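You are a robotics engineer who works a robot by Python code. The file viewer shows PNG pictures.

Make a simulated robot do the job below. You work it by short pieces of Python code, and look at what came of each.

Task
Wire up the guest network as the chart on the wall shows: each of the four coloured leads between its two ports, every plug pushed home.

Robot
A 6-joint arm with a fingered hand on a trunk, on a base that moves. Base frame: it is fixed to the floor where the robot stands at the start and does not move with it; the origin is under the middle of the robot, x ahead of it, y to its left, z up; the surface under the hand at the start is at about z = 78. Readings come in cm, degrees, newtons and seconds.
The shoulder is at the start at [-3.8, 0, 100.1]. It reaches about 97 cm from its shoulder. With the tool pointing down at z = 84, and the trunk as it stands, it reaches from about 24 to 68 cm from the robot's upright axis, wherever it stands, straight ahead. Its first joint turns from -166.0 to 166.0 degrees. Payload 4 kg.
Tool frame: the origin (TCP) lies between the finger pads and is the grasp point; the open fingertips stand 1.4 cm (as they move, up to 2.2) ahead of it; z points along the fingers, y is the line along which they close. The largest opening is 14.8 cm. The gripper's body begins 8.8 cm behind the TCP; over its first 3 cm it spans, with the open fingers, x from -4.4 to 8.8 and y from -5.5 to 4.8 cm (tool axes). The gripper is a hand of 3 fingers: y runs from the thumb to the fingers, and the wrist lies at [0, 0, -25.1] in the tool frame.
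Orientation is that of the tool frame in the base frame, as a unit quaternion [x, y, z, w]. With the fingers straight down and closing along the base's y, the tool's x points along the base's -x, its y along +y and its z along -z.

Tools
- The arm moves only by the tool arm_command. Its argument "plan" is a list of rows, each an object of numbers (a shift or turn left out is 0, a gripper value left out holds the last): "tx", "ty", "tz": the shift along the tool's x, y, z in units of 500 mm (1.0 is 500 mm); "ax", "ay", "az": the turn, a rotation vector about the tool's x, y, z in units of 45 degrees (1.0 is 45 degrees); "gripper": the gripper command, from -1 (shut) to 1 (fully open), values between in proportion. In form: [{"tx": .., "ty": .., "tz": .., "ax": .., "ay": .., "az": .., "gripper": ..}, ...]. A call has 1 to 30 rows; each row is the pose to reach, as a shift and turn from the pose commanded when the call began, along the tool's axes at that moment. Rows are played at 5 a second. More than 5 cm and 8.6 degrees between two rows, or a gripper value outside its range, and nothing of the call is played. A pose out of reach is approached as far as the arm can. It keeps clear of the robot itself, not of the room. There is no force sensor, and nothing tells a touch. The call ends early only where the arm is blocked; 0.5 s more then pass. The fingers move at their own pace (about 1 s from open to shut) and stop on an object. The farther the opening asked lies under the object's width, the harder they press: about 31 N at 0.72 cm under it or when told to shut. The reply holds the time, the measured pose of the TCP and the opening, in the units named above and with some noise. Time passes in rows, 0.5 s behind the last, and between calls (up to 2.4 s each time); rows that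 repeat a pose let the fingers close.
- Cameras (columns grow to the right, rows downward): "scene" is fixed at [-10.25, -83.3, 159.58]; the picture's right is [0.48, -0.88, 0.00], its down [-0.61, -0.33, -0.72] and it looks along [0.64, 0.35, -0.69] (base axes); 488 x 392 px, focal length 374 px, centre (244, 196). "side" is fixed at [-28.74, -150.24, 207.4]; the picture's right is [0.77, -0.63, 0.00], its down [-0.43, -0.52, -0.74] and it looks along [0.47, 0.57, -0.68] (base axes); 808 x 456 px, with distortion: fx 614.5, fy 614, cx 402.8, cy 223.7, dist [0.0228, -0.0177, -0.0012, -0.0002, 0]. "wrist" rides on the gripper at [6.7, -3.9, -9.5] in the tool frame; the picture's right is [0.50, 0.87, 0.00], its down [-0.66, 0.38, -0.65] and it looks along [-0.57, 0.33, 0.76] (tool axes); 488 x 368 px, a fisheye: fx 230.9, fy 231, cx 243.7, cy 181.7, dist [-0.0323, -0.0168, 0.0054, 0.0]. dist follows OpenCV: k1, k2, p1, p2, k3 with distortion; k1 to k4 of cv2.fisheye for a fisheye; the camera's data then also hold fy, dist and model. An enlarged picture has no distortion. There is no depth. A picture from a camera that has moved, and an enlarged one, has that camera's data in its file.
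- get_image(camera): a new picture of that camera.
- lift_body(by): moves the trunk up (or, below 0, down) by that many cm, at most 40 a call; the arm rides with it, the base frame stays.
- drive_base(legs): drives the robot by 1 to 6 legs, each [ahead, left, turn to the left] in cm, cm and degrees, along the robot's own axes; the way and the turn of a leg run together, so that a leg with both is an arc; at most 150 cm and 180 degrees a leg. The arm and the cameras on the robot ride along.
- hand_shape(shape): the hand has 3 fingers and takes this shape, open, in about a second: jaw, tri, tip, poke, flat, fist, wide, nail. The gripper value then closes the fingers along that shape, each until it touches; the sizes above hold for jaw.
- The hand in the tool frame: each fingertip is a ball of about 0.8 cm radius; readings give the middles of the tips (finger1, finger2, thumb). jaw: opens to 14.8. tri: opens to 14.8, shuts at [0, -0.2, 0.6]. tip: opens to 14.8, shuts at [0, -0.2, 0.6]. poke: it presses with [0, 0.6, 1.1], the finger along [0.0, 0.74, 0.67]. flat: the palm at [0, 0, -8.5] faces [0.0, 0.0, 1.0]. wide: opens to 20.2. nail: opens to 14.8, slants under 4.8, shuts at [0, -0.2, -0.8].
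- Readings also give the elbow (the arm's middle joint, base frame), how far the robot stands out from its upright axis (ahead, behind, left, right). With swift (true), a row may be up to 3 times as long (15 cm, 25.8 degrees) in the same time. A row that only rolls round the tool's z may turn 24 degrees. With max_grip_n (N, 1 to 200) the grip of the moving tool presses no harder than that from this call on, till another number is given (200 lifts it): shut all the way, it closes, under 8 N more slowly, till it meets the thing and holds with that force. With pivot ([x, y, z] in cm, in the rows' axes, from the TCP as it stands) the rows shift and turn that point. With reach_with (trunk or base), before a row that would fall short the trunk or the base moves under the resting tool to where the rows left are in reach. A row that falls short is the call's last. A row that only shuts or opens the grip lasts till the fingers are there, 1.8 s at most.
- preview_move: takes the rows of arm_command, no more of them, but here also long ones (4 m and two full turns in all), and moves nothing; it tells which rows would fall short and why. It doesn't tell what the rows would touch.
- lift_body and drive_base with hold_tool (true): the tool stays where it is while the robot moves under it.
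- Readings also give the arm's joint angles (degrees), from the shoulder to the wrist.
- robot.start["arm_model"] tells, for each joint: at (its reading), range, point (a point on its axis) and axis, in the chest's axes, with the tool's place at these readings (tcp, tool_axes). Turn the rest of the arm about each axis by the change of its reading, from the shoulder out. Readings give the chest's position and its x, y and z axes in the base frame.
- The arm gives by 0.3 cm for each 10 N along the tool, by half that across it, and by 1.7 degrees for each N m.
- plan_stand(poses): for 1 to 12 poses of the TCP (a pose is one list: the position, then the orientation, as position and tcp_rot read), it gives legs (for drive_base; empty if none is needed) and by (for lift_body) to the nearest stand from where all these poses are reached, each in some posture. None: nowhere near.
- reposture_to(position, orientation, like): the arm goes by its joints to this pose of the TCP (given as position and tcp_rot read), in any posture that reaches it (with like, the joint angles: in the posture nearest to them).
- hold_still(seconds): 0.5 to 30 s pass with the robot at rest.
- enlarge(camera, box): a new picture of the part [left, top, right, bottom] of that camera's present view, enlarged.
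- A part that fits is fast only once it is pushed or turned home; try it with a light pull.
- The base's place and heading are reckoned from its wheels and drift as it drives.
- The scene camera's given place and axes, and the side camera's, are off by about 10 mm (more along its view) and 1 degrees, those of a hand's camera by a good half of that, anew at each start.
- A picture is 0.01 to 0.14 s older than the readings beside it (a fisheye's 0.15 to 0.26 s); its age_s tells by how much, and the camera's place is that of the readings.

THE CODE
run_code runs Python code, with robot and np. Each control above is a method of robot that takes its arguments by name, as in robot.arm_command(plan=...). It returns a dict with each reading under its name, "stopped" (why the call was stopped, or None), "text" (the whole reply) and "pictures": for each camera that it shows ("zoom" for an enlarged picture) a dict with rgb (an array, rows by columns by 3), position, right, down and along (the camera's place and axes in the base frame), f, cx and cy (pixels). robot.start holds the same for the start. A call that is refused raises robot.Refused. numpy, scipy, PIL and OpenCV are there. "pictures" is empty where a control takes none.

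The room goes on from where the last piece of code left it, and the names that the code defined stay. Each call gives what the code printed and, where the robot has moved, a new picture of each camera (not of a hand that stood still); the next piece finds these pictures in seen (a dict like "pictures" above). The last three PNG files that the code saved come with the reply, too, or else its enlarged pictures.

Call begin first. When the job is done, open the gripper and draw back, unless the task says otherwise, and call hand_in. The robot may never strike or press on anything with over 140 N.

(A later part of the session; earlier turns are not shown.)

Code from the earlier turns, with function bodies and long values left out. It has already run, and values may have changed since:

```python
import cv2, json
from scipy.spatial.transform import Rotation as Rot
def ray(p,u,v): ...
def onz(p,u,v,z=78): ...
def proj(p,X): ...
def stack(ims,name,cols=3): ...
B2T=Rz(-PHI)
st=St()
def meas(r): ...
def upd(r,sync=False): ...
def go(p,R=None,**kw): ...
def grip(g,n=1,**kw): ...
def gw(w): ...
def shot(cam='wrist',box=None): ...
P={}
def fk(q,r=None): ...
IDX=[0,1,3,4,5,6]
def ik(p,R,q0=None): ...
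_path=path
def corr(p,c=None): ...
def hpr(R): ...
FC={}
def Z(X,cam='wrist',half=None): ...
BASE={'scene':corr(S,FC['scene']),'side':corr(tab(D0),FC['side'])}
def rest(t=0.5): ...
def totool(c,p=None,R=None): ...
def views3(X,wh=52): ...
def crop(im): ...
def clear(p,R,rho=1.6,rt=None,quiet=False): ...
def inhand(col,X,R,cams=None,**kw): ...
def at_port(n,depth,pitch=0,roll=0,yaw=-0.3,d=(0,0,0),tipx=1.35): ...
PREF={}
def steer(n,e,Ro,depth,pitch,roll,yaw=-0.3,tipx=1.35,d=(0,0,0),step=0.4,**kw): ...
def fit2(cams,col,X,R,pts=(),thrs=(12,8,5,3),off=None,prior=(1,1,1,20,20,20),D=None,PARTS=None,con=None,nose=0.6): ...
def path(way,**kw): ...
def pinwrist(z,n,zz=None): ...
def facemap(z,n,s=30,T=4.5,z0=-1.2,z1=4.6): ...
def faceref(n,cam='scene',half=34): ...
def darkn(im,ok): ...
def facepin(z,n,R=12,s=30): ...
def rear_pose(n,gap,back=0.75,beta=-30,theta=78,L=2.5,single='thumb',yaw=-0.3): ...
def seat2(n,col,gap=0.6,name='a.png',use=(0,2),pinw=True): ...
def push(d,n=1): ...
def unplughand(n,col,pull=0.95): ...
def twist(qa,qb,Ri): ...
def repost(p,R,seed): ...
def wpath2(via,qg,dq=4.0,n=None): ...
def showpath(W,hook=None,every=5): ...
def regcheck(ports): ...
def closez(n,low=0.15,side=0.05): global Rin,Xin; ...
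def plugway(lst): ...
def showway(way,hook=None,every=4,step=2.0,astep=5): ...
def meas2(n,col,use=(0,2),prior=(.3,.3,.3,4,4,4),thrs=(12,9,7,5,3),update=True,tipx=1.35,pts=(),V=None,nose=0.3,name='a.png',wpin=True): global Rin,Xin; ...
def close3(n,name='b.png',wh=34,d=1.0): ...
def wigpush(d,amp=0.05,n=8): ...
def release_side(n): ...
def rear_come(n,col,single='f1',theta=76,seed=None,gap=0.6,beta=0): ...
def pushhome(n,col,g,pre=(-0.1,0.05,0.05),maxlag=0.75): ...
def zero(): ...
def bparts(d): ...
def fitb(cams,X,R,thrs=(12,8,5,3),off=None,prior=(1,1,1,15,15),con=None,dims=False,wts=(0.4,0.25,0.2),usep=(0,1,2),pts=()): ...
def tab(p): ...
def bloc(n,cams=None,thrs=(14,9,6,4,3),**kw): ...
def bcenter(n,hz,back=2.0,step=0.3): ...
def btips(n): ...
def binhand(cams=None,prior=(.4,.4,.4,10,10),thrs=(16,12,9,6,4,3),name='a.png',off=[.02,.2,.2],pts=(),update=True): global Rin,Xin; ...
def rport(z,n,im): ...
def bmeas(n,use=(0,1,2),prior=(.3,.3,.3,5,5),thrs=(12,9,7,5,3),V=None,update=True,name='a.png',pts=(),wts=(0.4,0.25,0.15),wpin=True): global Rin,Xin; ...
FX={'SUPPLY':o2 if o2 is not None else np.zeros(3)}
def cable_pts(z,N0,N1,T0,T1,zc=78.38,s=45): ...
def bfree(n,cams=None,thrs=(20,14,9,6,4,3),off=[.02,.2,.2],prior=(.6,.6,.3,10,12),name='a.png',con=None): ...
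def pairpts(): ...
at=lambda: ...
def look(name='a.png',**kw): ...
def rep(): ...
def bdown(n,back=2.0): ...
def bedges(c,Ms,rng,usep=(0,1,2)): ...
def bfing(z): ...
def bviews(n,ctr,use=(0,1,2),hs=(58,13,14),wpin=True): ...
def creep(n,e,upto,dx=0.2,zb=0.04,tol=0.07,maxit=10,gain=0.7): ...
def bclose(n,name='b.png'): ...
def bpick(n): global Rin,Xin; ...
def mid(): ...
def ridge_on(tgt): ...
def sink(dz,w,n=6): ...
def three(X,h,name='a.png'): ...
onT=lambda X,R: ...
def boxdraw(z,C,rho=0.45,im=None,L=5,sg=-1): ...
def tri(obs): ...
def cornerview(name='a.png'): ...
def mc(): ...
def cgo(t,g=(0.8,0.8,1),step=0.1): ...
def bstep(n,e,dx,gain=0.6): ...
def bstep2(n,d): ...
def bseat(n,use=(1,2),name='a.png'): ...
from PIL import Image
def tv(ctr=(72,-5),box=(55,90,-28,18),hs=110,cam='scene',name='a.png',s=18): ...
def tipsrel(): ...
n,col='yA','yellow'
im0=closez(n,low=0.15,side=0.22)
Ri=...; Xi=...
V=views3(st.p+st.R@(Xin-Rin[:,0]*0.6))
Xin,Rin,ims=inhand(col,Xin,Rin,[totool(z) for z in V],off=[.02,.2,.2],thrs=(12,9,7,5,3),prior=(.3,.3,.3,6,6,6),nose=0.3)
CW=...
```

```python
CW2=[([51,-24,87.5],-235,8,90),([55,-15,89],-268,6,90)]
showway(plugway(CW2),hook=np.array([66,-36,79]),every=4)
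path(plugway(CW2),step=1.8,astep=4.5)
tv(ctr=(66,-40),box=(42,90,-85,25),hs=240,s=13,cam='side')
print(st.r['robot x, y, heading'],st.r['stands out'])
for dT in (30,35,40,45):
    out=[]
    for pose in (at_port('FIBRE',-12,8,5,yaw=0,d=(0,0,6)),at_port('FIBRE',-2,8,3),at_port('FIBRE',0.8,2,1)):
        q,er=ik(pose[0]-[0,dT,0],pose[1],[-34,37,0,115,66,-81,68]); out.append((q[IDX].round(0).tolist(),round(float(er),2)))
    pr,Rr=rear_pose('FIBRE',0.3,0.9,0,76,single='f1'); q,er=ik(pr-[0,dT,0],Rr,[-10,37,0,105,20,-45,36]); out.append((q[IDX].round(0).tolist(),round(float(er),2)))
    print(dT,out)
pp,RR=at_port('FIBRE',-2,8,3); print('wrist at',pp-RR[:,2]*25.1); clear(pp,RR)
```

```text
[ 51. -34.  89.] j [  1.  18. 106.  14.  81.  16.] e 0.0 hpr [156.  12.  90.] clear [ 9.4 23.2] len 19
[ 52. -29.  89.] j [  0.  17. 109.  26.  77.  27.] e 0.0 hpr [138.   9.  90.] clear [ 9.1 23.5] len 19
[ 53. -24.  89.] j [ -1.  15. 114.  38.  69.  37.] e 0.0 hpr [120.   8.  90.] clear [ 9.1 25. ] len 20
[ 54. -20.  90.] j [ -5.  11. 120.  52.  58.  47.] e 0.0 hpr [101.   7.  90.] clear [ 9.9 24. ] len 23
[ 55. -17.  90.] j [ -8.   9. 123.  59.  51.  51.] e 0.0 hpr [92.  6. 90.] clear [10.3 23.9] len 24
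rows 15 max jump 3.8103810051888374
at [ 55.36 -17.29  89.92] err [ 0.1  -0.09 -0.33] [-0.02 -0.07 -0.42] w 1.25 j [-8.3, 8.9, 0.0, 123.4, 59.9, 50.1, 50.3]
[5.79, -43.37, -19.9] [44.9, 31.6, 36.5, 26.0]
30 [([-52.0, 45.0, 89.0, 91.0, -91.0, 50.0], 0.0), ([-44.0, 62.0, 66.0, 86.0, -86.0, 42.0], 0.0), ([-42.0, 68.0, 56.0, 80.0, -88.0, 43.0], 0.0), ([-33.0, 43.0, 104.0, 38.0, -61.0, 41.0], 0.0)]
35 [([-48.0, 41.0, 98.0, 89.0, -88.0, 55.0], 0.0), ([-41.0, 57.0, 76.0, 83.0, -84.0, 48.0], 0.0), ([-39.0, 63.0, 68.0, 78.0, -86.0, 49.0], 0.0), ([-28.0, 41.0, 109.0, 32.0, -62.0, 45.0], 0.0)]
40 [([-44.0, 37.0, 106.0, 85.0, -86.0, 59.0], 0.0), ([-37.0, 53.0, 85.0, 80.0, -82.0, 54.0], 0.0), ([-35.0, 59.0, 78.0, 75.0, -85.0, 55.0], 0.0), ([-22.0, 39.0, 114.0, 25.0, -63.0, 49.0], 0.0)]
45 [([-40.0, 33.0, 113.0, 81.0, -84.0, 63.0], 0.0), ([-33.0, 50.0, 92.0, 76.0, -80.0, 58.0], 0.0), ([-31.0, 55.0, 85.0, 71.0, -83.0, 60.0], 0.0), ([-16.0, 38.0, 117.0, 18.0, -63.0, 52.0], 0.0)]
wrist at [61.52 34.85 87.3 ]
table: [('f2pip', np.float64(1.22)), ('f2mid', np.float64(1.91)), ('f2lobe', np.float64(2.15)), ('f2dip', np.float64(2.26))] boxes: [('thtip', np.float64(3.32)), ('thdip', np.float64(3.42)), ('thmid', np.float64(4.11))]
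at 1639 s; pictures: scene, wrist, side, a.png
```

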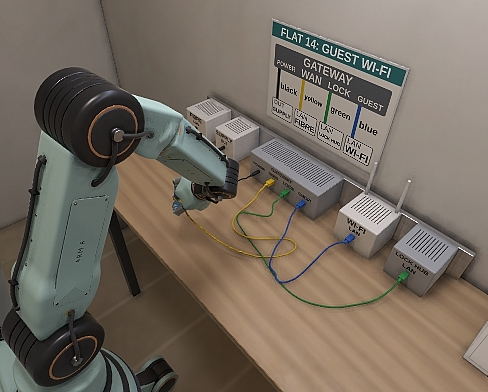

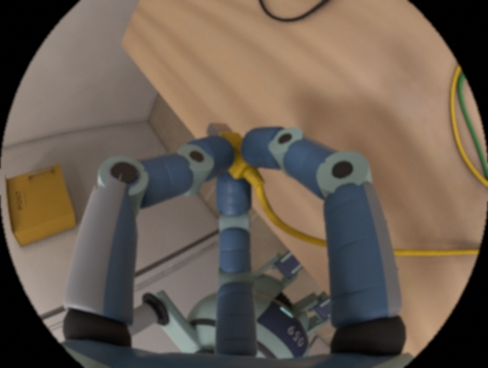

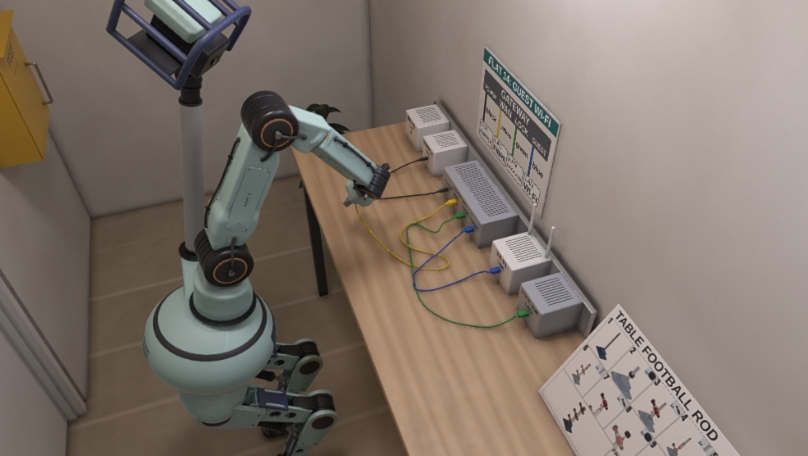

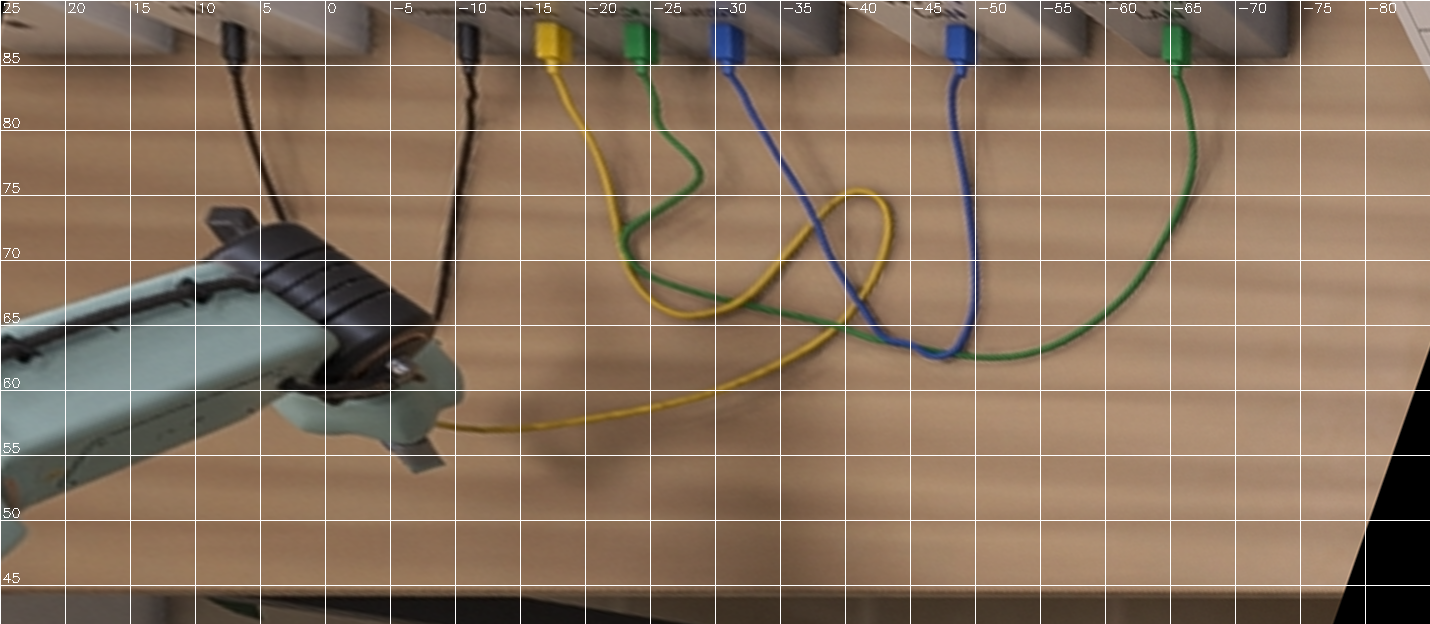

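```python
s=robot.get_image(camera='side')['pictures']['side']; 
zz=Z([50,40,60],'side',130)
Image.fromarray(zz['rgb']).save('a.png')
c=Z([50,40,60],'side',130)
for X in ([44.5,40,78.2],[44.5,45,78.2],[44.5,50,78.2],[48,40,0],[48,45,0],[20,-39,0],[20,0,0],[45,0,0],[45,27,0]): print(X,proj(c,np.array(X,float))[0].round(0))
```

```text
(p, u, v, z=78)
[44.5, 40, 78.2] [343. 113.]
[44.5, 45, 78.2] [334.  91.]
[44.5, 50, 78.2] [326.  69.]
[48, 40, 0] [429. 559.]
[48, 45, 0] [421. 536.]
[20, -39, 0] [ 352. 1102.]
[20, 0, 0] [288. 829.]
[45, 0, 0] [478. 777.]
[45, 27, 0] [430. 628.]
at 1639 s; pictures: a.png
```

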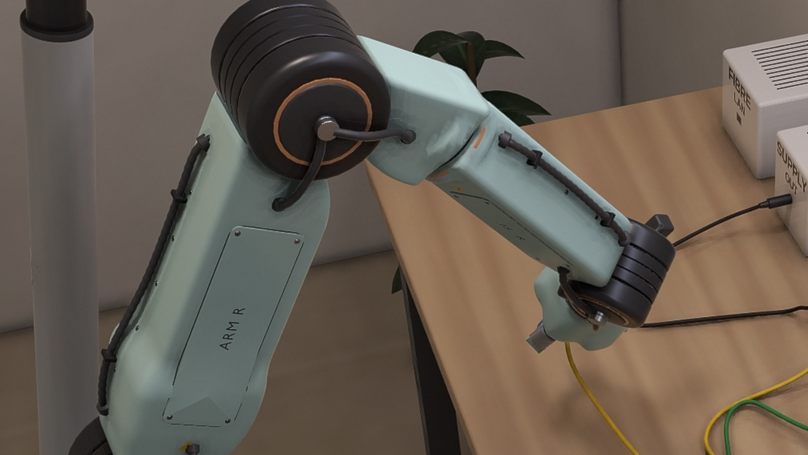

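```python
print(type(BASE['side']),BASE['side'].keys() if hasattr(BASE['side'],'keys') else '')
cS=corr(BASE['side'],FC['side']); cC=corr(BASE['scene'],FC['scene'])
print('table corner',onz(cS,292,145,78.2),'far',onz(cS,404,122,78.2),onz(cC,75,171,78.2))
print('leg foot',onz(cS,322,294,0),onz(cC,136,294,0))
def tri2(a,b):
    (o1,d1),(o2,d2)=a,b; t=np.linalg.lstsq(np.stack([d1,-d2],1),o2-o1,rcond=None)[0]; return (o1+d1*t[0]+o2+d2*t[1])/2,np.linalg.norm(o1+d1*t[0]-o2-d2*t[1])
print('plant top',tri2(ray(cS,322,108),ray(cC,95,130)))
print('wheel front',onz(cS,330,410,8),onz(cS,318,355,8))
z=Z([30,-20,0],'side',110); z2=Z([40,0,0],'scene',120)
stack([z['rgb'],z2['rgb']],'a.png')
```

```text
<class 'dict'> dict_keys(['position', 'right', 'down', 'along', 'f', 'cx', 'cy', 'fy', 'dist', 'model', 'age_s', 'rgb'])
table corner [43.63 25.91 78.2 ] far [85.91 28.42 78.2 ] [44.39 30.36 78.2 ]
leg foot [49.2  24.08  0.  ] [51.73 29.24  0.  ]
plant top (array([56.07, 33.09, 87.68]), np.float64(2.0908791168639063))
wheel front [ 37.6  -36.31   8.  ] [ 39.11 -12.25   8.  ]
at 1639 s; pictures: a.png
```

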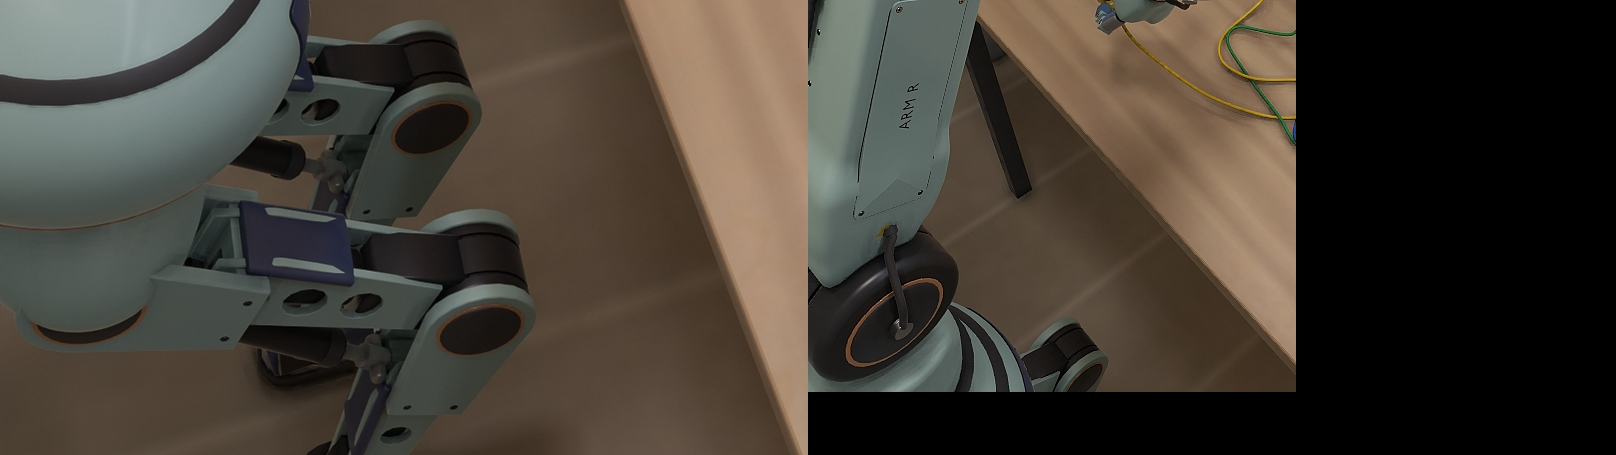

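```python
za=Z([57,40,80],'side',55); zb=Z([57,40,80],'scene',50)
def grid(im,stp=50):
    im=np.clip(im.astype(float)*1.8,0,255).astype(np.uint8).copy()
    for x in range(0,im.shape[1],stp): cv2.line(im,(x,0),(x,6),(255,255,0),1); cv2.putText(im,str(x),(x+1,16),0,.35,(255,255,0),1)
    for y in range(0,im.shape[0],stp): cv2.line(im,(0,y),(6,y),(255,255,0),1); cv2.putText(im,str(y),(7,y+4),0,.35,(255,255,0),1)
    return im
Image.fromarray(grid(za['rgb'])).save('a.png'); Image.fromarray(grid(zb['rgb'])).save('b.png')
```

```text
at 1639 s; pictures: a.png, b.png
```

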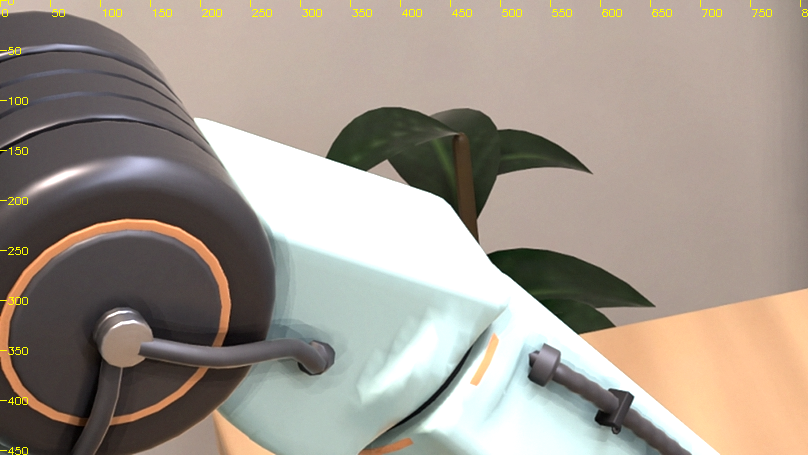

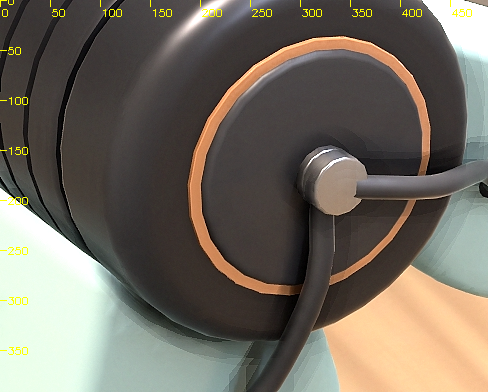

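```python
def cropz(im,box,k=7):
    x0,y0,x1,y1=box; c=cv2.resize(np.clip(im[y0:y1,x0:x1].astype(float)*2,0,255).astype(np.uint8),None,fx=k,fy=k,interpolation=cv2.INTER_CUBIC)
    for x in range(x0,x1,10): cv2.putText(c,str(x),((x-x0)*k,12),0,.4,(255,255,0),1); cv2.line(c,((x-x0)*k,0),((x-x0)*k,c.shape[0]),(90,90,0),1)
    for y in range(y0,y1,10): cv2.putText(c,str(y),(0,(y-y0)*k+12),0,.4,(255,255,0),1); cv2.line(c,(0,(y-y0)*k),(c.shape[1],(y-y0)*k),(90,90,0),1)
    return c
stack([cropz(BASE['scene']['rgb'],(60,110,150,230),6),cropz(BASE['side']['rgb'],(280,90,370,210),6)],'a.png')
```

```text
at 1639 s; pictures: a.png
```

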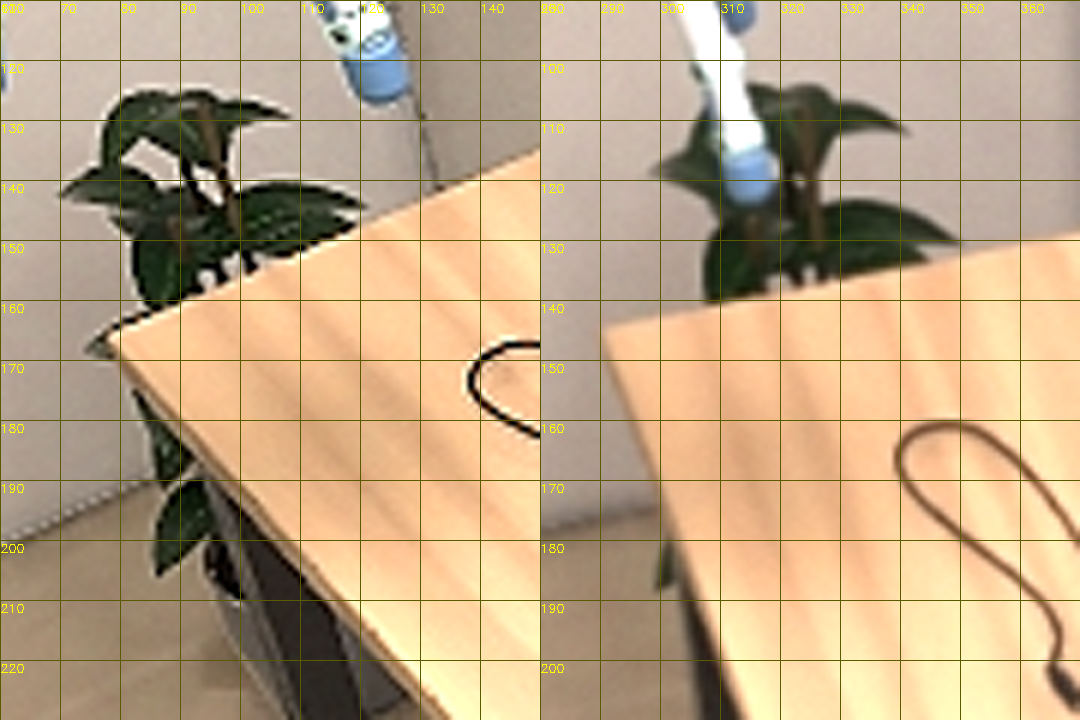

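```python
for nm,a,b in (('stem top',(94,128),(323.5,108)),('top right tip',(108.5,129.5),(341,111.8)),('mid right tip',(121.5,144.5),(350.5,130.3)),('left tip',(69.5,142.5),(298.5,118)),('table corner',(77,167),(290.5,144.5)),('low leaf',(86,206),(300.5,188.5))):
    print(nm,tri2(ray(cS,*b),ray(cC,*a)))
```

```text
stem top (array([56.2 , 32.78, 88.25]), np.float64(3.0519922361232616))
top right tip (array([65.96, 47.42, 76.68]), np.float64(3.798880306436985))
mid right tip (array([70.58, 50.54, 65.71]), np.float64(4.065001590237198))
left tip (array([45.47, 24.19, 91.27]), np.float64(3.246751154455857))
table corner (array([ 38.33,  -4.53, 101.41]), np.float64(2.830223386581375))
low leaf (array([55.24, 88.49, 10.89]), np.float64(5.044784360202565))
at 1639 s; pictures: none, as the robot has not moved
```

```python
pot=onz(cC,117,226,0); print('pot',pot)
for c,uv in ((cC,(94,128)),(cS,(323.5,108)),(cC,(121.5,144.5))):
    o,d=ray(c,*uv); t=(pot[:2]-o[:2])@d[:2]/(d[:2]@d[:2]); print(o+d*t)
Image.fromarray(cropz(BASE['scene']['rgb'],(80,180,160,260),8)).save('a.png')
```

```text
pot [65.82 77.6   0.  ]
[68.34 76.85 64.46]
[66.63 77.43 58.66]
[77.98 73.16 53.14]
at 1639 s; pictures: a.png
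```

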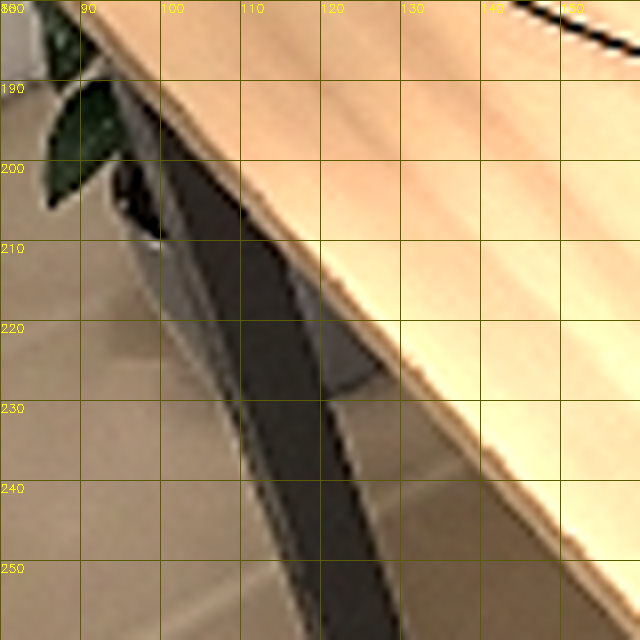

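```python
r=robot.drive_base(legs=[[0,22,0]]); upd(r,True); print(r['stopped'],r['robot x, y, heading'],st.p,r['grip_width'],r['fingertips'])
tv(ctr=(66,-40),box=(42,90,-85,25),hs=240,s=13,cam='side')
```

```text
None [13.56, -22.72, -20.0] [55.77  4.59 90.04] 1.2 [[1.25, 0.6, 0.49], [-1.23, 0.7, 0.55], [0.01, -0.91, 0.39]]
at 1642 s; pictures: scene, wrist, side, a.png
```

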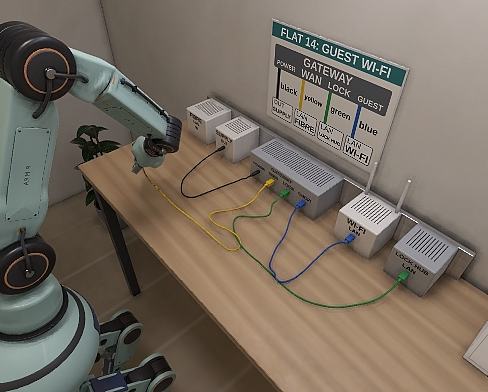

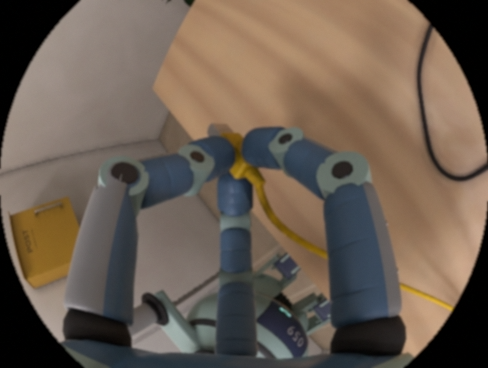

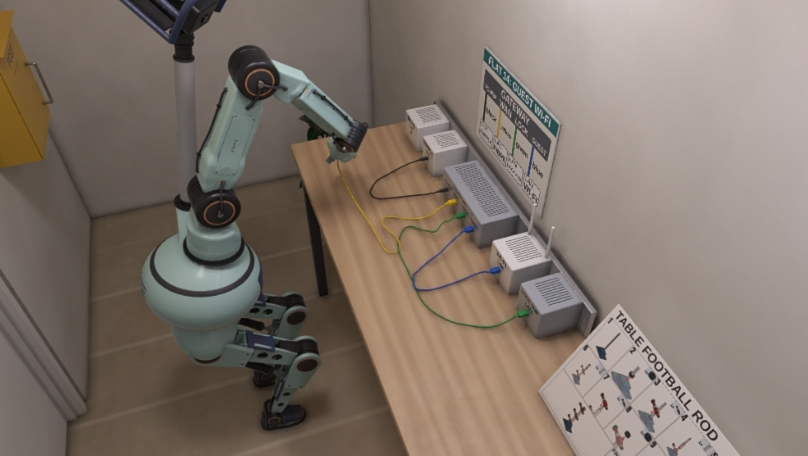

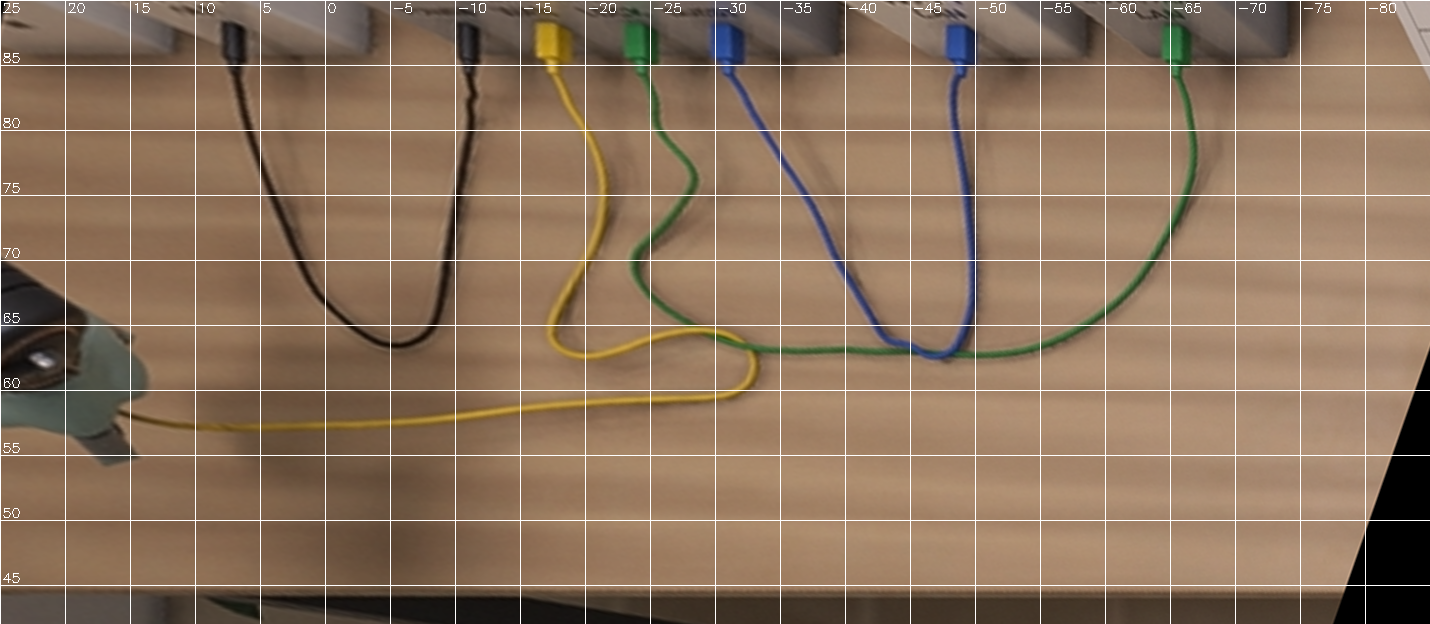

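```python
r=robot.drive_base(legs=[[0,18,0]],hold_tool=True); upd(r,True); print(r['stopped'],r['robot x, y, heading'],st.p,r['grip_width'],r['fingertips'],r['joint angles'])
V=views3(st.p+st.R@(Xin-Rin[:,0]*0.6))
Xi,Ri,ims=inhand(col,Xin,Rin,[totool(V[0])],off=[.02],thrs=(18,12,9,7,5,3),prior=(.3,.3,.3,6,6,6),nose=0.3)
stack([crop(i) for i in ims],'a.png')
p1,R1=at_port('FIBRE',-12,8,5,yaw=0,d=(0,0,6))
qg,er=ik(p1,R1,[-44,37,0,106,85,-86,59]); print(qg,er)
via=(st.cp+p1)/2+[0,0,3]
W=wpath2([via,p1],qg,dq=3)
for w in W[::4]: print(w[0].round(0),w[2][IDX].round(0),'hpr',hpr(w[1]@Rin).round(0),'clear',np.round(clear(w[0],w[1],quiet=True),1))
```

```text
None [19.68, -4.99, -19.9] [55.72  5.42 90.  ] 1.28 [[1.17, 0.53, 0.51], [-1.2, 0.54, 0.56], [0.01, -0.91, 0.39]] [18.7, 11.1, 0.0, 120.4, 48.5, 66.9, 37.3]
in hand [-0.31 -0.72  2.69] world [55.36  7.79 88.55] [89.97  7.89 89.12] sd [0.06 0.03 0.11 1.04 0.99 1.32]
  tips in plug frame [[-2.45, 0.36, 1.54], [-2.47, 0.35, -0.83], [-1.67, 1.58, 0.38]]
[-44.32  36.12   0.   107.95  85.18 -85.97  60.59] 9.406418481189457e-08
[56.  6. 90.] [ 18.   9. 122.  49.  64.  38.] hpr [90.  8. 88.] clear [10.2 23.9]
[57.  7. 91.] [ 14.   2. 127.  52.  52.  40.] hpr [84. 15. 81.] clear [10.9 24.6]
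[58.  8. 92.] [  8.  -3. 131.  55.  40.  41.] hpr [77. 19. 73.] clear [11.5 24.5]
[59.  9. 92.] [  2.  -7. 134.  58.  28.  43.] hpr [70. 22. 66.] clear [12.1 23.9]
[61. 10. 93.] [ -4.  -8. 136.  61.  16.  45.] hpr [64. 23. 59.] clear [12.6 23.3]
[62. 11. 93.] [-11.  -8. 137.  64.   4.  47.] hpr [57. 24. 53.] clear [12.9 22.4]
[63. 12. 94.] [-17.  -7. 138.  66.  -8.  49.] hpr [51. 24. 47.] clear [13.1 21.4]
[64. 13. 94.] [-24.  -4. 137.  69. -20.  51.] hpr [44. 24. 41.] clear [13.1 20.5]
[65. 14. 93.] [-30.   0. 135.  72. -32.  52.] hpr [37. 24. 35.] clear [12.8 19.5]
[66. 15. 93.] [-35.   6. 132.  75. -44.  54.] hpr [30. 23. 29.] clear [12.3 18.2]
[67. 16. 93.] [-39.  13. 128.  78. -56.  56.] hpr [21. 21. 22.] clear [11.7 16.9]
[69. 17. 92.] [-42.  22. 122.  81. -68.  58.] hpr [13. 18. 14.] clear [10.7 15.5]
[70. 18. 92.] [-44.  31. 113.  84. -80.  60.] hpr [ 4. 12.  8.] clear [ 9.4 14.1]
at 1647 s; pictures: scene, wrist, side, a.png
```

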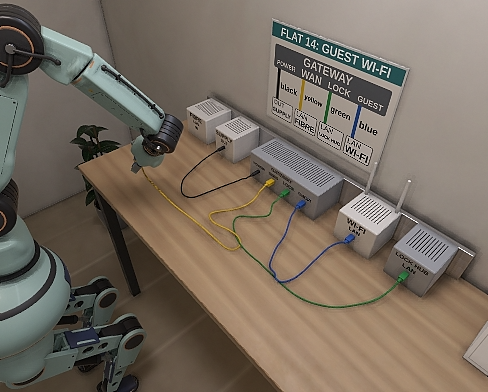

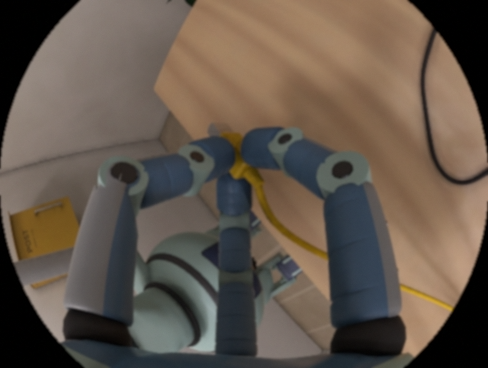

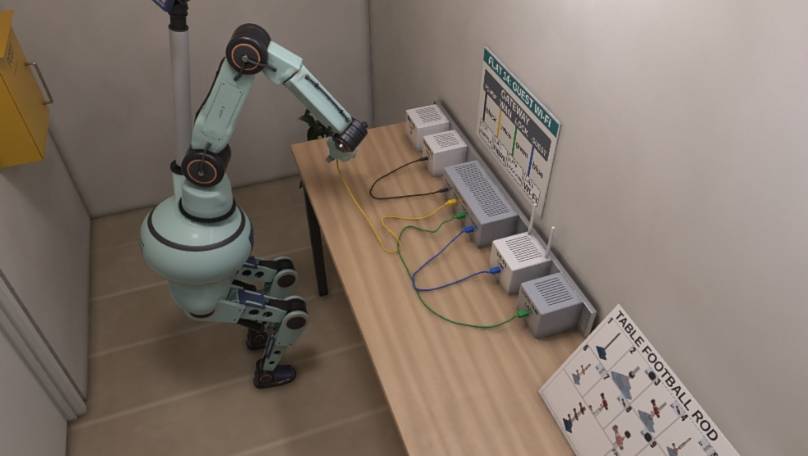

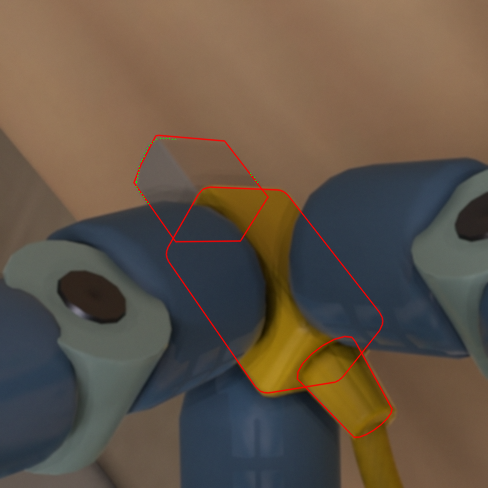

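```python
_path([w[:2] for w in W],step=4.5,astep=8)
V=views3(st.p+st.R@(Xin-Rin[:,0]*0.6))
Xi,Ri,ims=inhand(col,Xin,Rin,[totool(z) for z in V],off=[.02,.5,.5],thrs=(30,24,18,12,9,7,5,3),prior=(.3,.3,.3,6,6,6),nose=0.3)
stack([crop(i) for i in ims],'a.png')
print(regcheck(['FIBRE','SUPPLY']))
```

```text
at [70.25 18.63 91.2 ] err [-0.07  0.19 -0.08] [0.11 0.01 0.12] w 1.15 j [-44.5, 36.1, 0.0, 108.0, 85.2, -85.9, 60.8]
in hand [-0.13 -0.8   2.63] world [72.73 17.55 90.64] [1.29 6.53 2.03] sd [0.06 0.03 0.11 0.51 0.84 1.02]
  tips in plug frame [[-2.41, 0.46, 1.36], [-2.46, 0.36, -1.15], [-1.56, 1.49, 0.25]]
facepin 0.93 [-0.11 -0.59  0.2 ]
facepin 0.84 [-0.18 -0.2   0.09]
[('FIBRE', array([-0.11, -0.59,  0.2 ]), array([ 0.73, -0.34, -0.6 ])), ('SUPPLY', array([-0.18, -0.2 ,  0.09]), array([ 0.55, -0.7 , -0.45]))]
at 1659 s; pictures: scene, wrist, side, a.png
```

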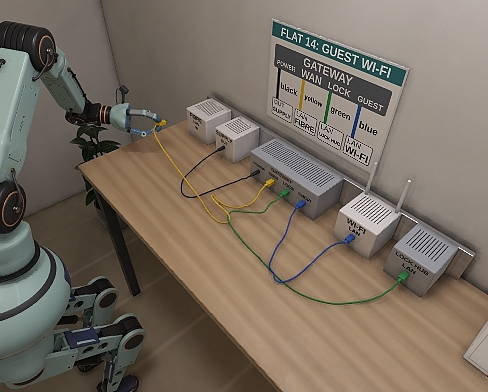

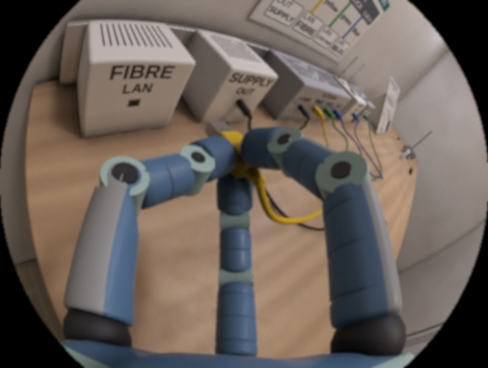

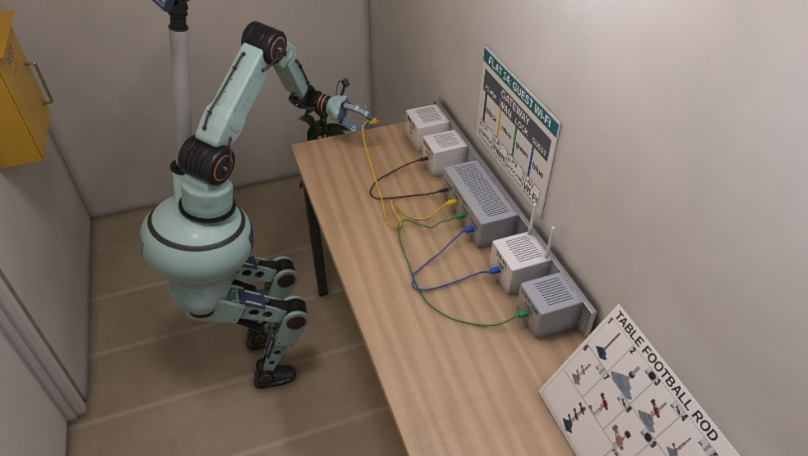

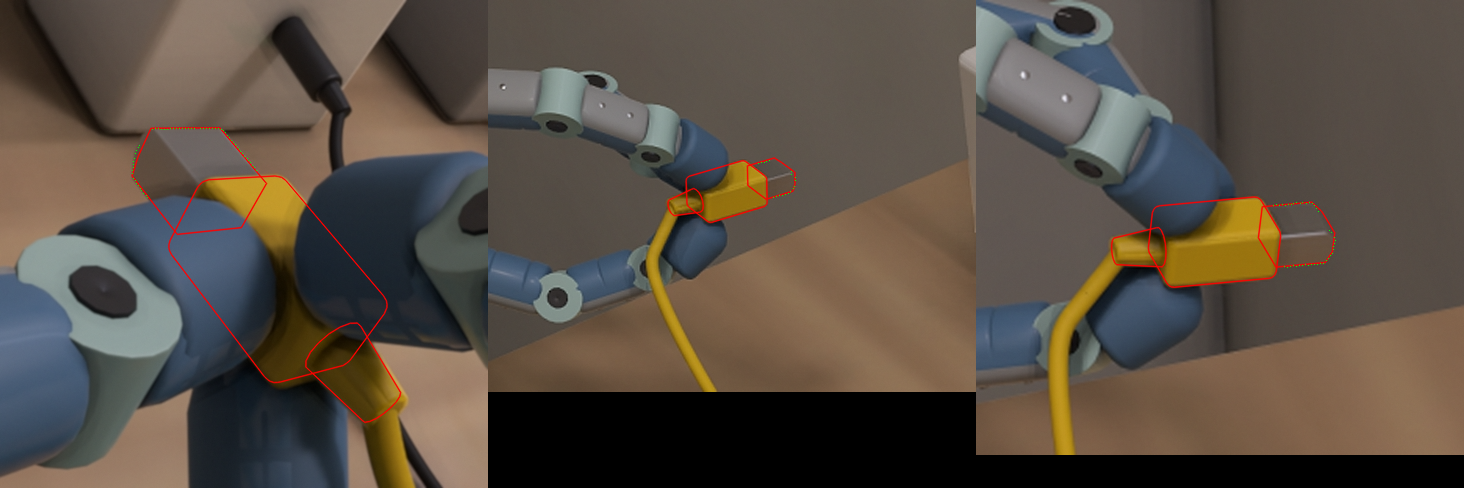

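```python
out=regcheck(['FIBRE','SUPPLY'])
A=np.vstack([np.eye(3)-np.outer(v,v) for _,o,v in out]+[np.array([[0,0,1.5]])]); b=np.concatenate([o for _,o,v in out]+[[0]])
print(np.linalg.lstsq(A,b,rcond=None)[0]); print(fit2.off)
```

```text
facepin 0.93 [-0.11 -0.59  0.2 ]
facepin 0.84 [-0.18 -0.2   0.09]
[ 0.1  -0.62 -0.03]
[[-0.   -0.   -0.  ]
 [-0.25  0.19 -0.09]
 [ 0.21  0.05 -0.31]]
at 1659 s; pictures: 3435_zoom.png, 3437_zoom.png
```

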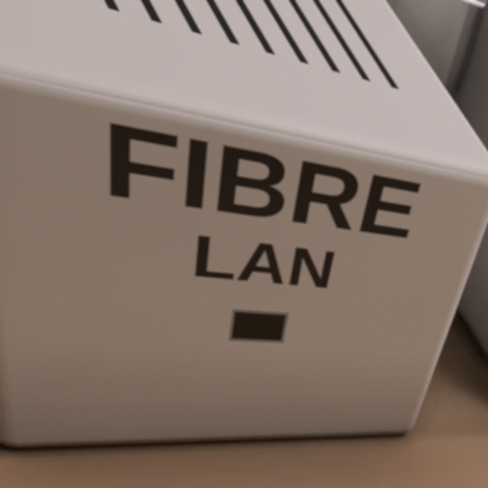

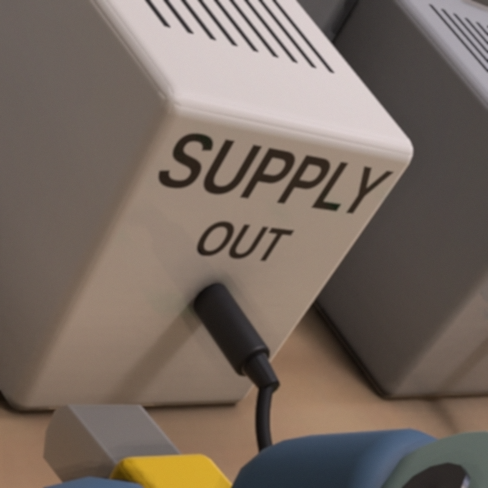

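```python
OFF=np.array([0.05,-0.55,0.0])
_meas0,_fk0,_shot0,_repost0=meas,fk,shot,repost
def meas(r):
    p,R=_meas0(r); return p+OFF,R
def fk(q,r=None):
    p,R=_fk0(q,r); return p+OFF,R
def shot(cam='wrist',box=None):
    p=_shot0(cam,box)
    if cam=='wrist': p['position']=p['position']+OFF
    return p
def repost(p,R,seed):
    q,e=ik(np.array(p,float),R,seed); assert e<0.05,(q,e)
    r=robot.reposture_to(position=[float(x) for x in B2T.T@(np.array(p,float)-OFF)],orientation=[float(x) for x in Rot.from_matrix(B2T.T@R).as_quat()],like=[float(x) for x in q])
    upd(r); st.cp,st.cR=np.array(p,float),R.copy(); print('repost',st.p,st.p-st.cp,r['joint angles'],r['stopped'])
    if r['stopped'] or np.linalg.norm(st.p-st.cp)>0.6: upd(r,True); print(r['text'])
    return r
st.cp=st.cp+OFF; upd(st.r)
print(regcheck(['FIBRE']), st.p, fk(st.r['joint angles'])[0], ik(st.p,st.R,st.r['joint angles']))
V=views3(st.p+st.R@(Xin-Rin[:,0]*0.6))
Xi,Ri,ims=inhand(col,Xi,Ri,[totool(z) for z in V],off=[.02,.25,.25],thrs=(24,18,12,9,7,5,3),prior=(.3,.3,.3,6,6,6),nose=0.3)
Xin,Rin=Xi,Ri
n='FIBRE'
for pit in (4,6,8):
    pp,RR=at_port(n,-2.5,pit,3); print(pit,end=' '); clear(pp,RR)
pp,RR=at_port(n,0.8,2,1); clear(pp,RR)
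```

```text
facepin 0.93 [ 0.   -0.12  0.07]
[('FIBRE', array([ 0.  , -0.12,  0.07]), array([ 0.73, -0.32, -0.6 ]))] [70.3  18.08 91.2 ] [70.31 18.07 91.25] (array([-44.51,  36.2 ,   0.  , 107.92,  85.25, -85.96,  60.69]), np.float64(6.62891187560584e-09))
in hand [-0.09 -0.82  2.57] world [72.75 17.05 90.68] [1.39 6.5  2.28] sd [0.05 0.03 0.09 0.5  0.83 1.  ]
  tips in plug frame [[-2.37, 0.42, 1.32], [-2.43, 0.31, -1.19], [-1.52, 1.44, 0.2]]
4 table: [('f2pip', np.float64(0.73)), ('f2mid', np.float64(1.44)), ('f2lobe', np.float64(1.69)), ('f2dip', np.float64(1.82))] boxes: [('thtip', np.float64(3.99)), ('thdip', np.float64(4.04)), ('thmid', np.float64(4.69))]
6 table: [('f2pip', np.float64(1.12)), ('f2mid', np.float64(1.78)), ('f2dip', np.float64(2.11)), ('f2lobe', np.float64(2.22))] boxes: [('thtip', np.float64(3.96)), ('thdip', np.float64(4.0)), ('thmid', np.float64(4.65))]
8 table: [('f2pip', np.float64(1.51)), ('f2mid', np.float64(2.13)), ('f2dip', np.float64(2.4)), ('f2lobe', np.float64(2.75))] boxes: [('thtip', np.float64(3.93)), ('thdip', np.float64(3.96)), ('thmid', np.float64(4.6))]
table: [('f2pip', np.float64(0.15)), ('f2lobe', np.float64(0.81)), ('f2mid', np.float64(0.93)), ('wrist', np.float64(1.19))] boxes: [('thtip', np.float64(0.71)), ('thdip', np.float64(0.77)), ('thmid', np.float64(1.44))]
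at 1659 s; pictures: 3441_zoom.png, 3442_zoom.png, 3443_zoom.png
```

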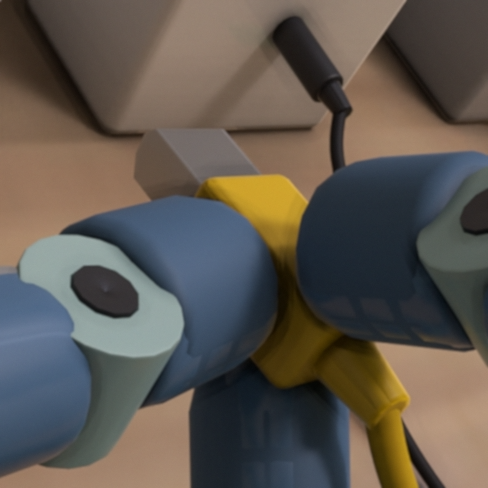

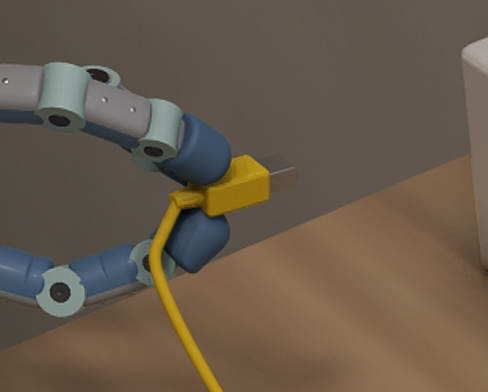

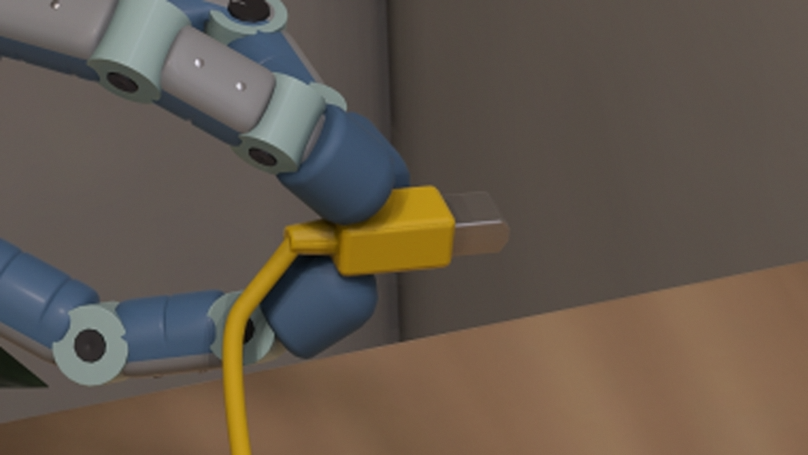

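```python
path([at_port(n,-6,6,3,d=(0,0,1.5)),at_port(n,-2.3,5.5,2.5)],step=1.0,astep=3); rest()
e,Ro=meas2(n,col,use=(0,1,2),thrs=(18,12,9,7,5,3))
tv(ctr=(66,-20),box=(50,90,-55,28),hs=200,s=15,cam='side',name='b.png')
```

```text
at [79.6  18.52 83.65] err [-0.15 -0.05 -0.01] [ 0.11 -0.08  0.15] w 1.19 j [-37.6, 52.3, 0.0, 86.5, 81.3, -82.3, 56.9]
rest [79.56 18.53 83.67] fk [79.58 18.52 83.69] cmd [79.75 18.57 83.66]
facepin 0.85 [0.21 0.21 0.03]
tip-port [-2.28  0.03  0.2 ] hpr [0.48 6.37 1.52] sd [0.02 0.03 0.02 1.58 0.46 0.58] moved [ 0.18  0.04 -0.04] off [0.06 0.02 0.01]
at 1663 s; pictures: scene, wrist, side, a.png, b.png
```

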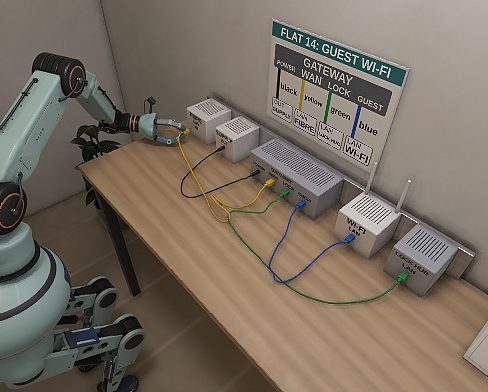

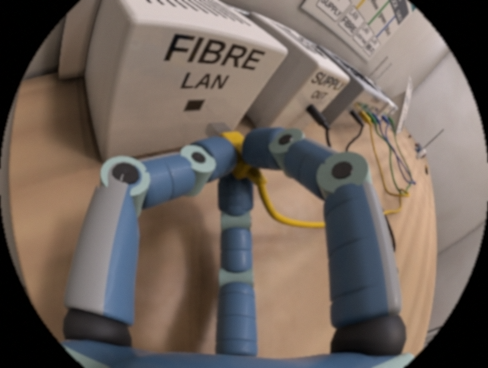

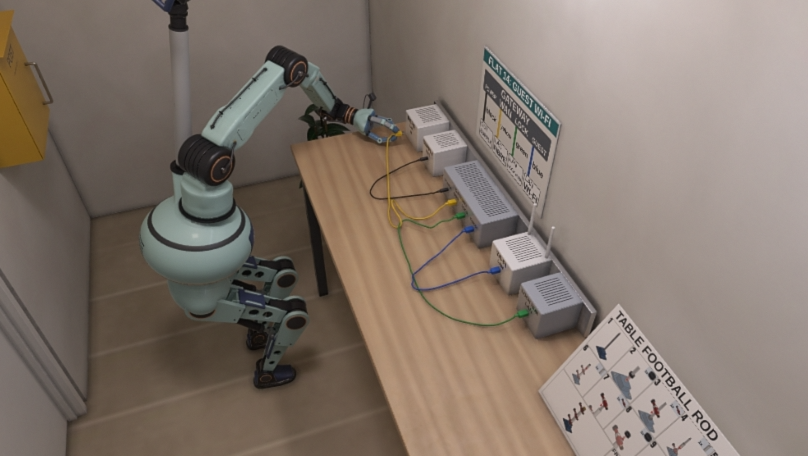

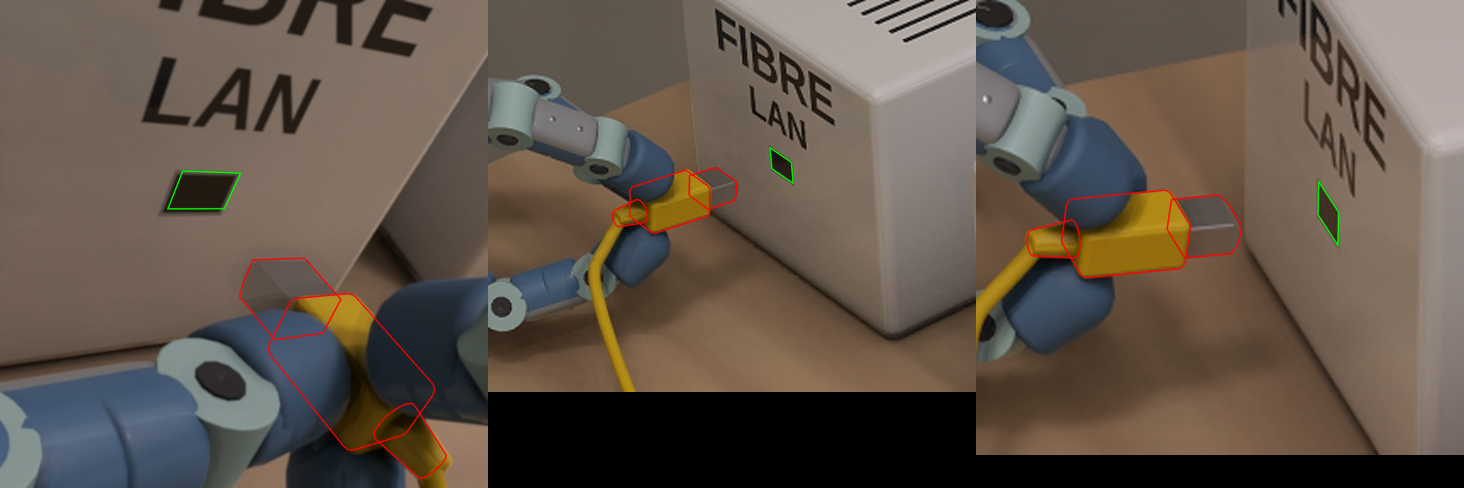

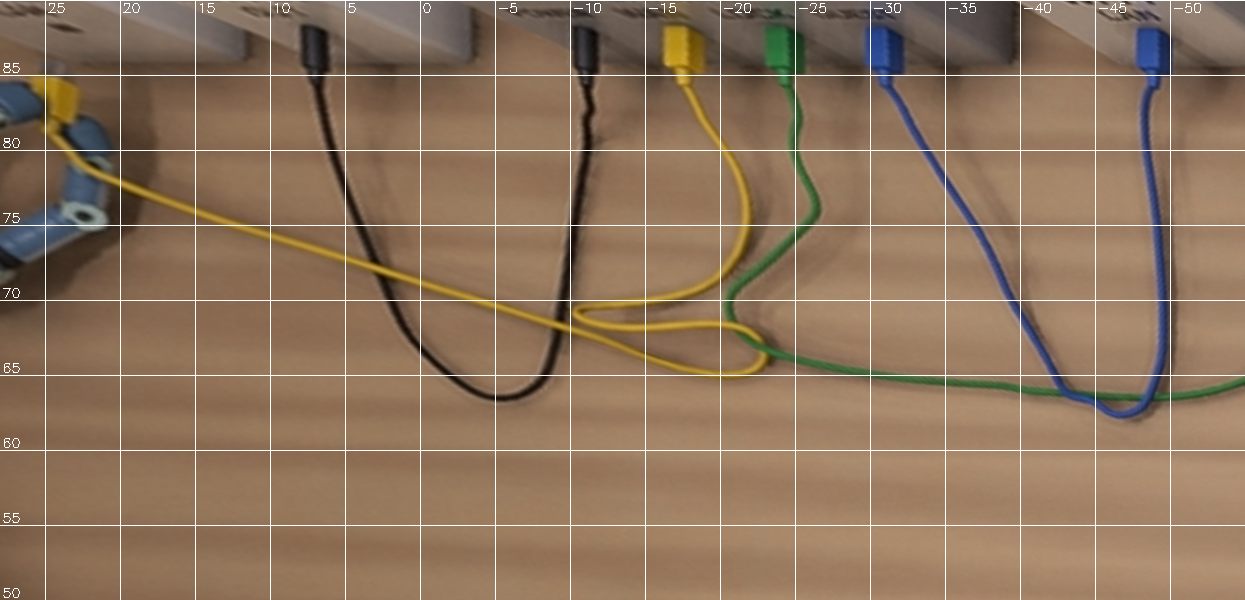

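```python
def rviews(n,use=(0,1,2),cal=False):
    Xw,Rw=st.p+st.R@Xin,st.R@Rin; tip=Xw+Rw[:,0]*1.35; ctr=(tip+P[n])/2-Rw[:,0]*1.4; V=[]
    for k in use:
        z=Z(ctr,['wrist','scene','side'][k],[64,16,20][k])
        if k==0:
            o=facepin(z,n,R=18); z['sd']=0.12 if o is None else 0.03
            if o is not None:
                z['position']=z['position']+o+FX.get(n,0)
                if cal:
                    o2=pinwrist(z,n)
                    if o2 is not None: FX[n]=FX.get(n,0)+o2; z['position']=z['position']+o2
        else: z['position']=z['position']+PREF[n,z['cam']]; z['sd']=0.02
        V.append(z)
    return V
def rmeas(n,cal=False,**kw): return meas2(n,col,V=rviews(n,cal=cal),**kw)
e,Ro=rmeas(n,cal=True)
steer(n,e,Ro,-0.9,5,2); rest()
e,Ro=rmeas(n,cal=True); print(FX)
```

```text
facepin 0.84 [0.2  0.21 0.02]
wrist area ratio 1.14 pin [ 0.04 -0.09  0.14]
tip-port [-2.3  -0.08  0.29] hpr [0.47 6.32 1.5 ] sd [0.02 0.03 0.02 1.39 0.42 0.54] moved [-0.02 -0.11  0.09] off [0.01 0.01 0.  ]
at [80.92 18.68 83.54] err [-0.24 -0.03  0.18] [ 0.25  0.22 -0.09] w 1.19 j [-37.0, 54.2, 0.0, 82.2, 81.7, -82.2, 55.8]
rest [80.92 18.68 83.56] fk [80.98 18.71 83.5 ] cmd [81.16 18.71 83.36]
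facepin 0.89 [0.14 0.05 0.09]
wrist area ratio 1.09 pin [-0.01  0.01 -0.02]
tip-port [-0.93  0.01  0.1 ] hpr [-0.29  5.34  2.08] sd [0.02 0.03 0.02 1.41 0.43 0.53] moved [ 0.03  0.01 -0.12] off [0.01 0.01 0.  ]
{'SUPPLY': array([ 0.04, -0.06,  0.07]), 'POWER': array([ 0.02, -0.02,  0.05]), 'FIBRE': array([ 0.03, -0.08,  0.12])}
at 1664 s; pictures: scene, wrist, side, a.png
```

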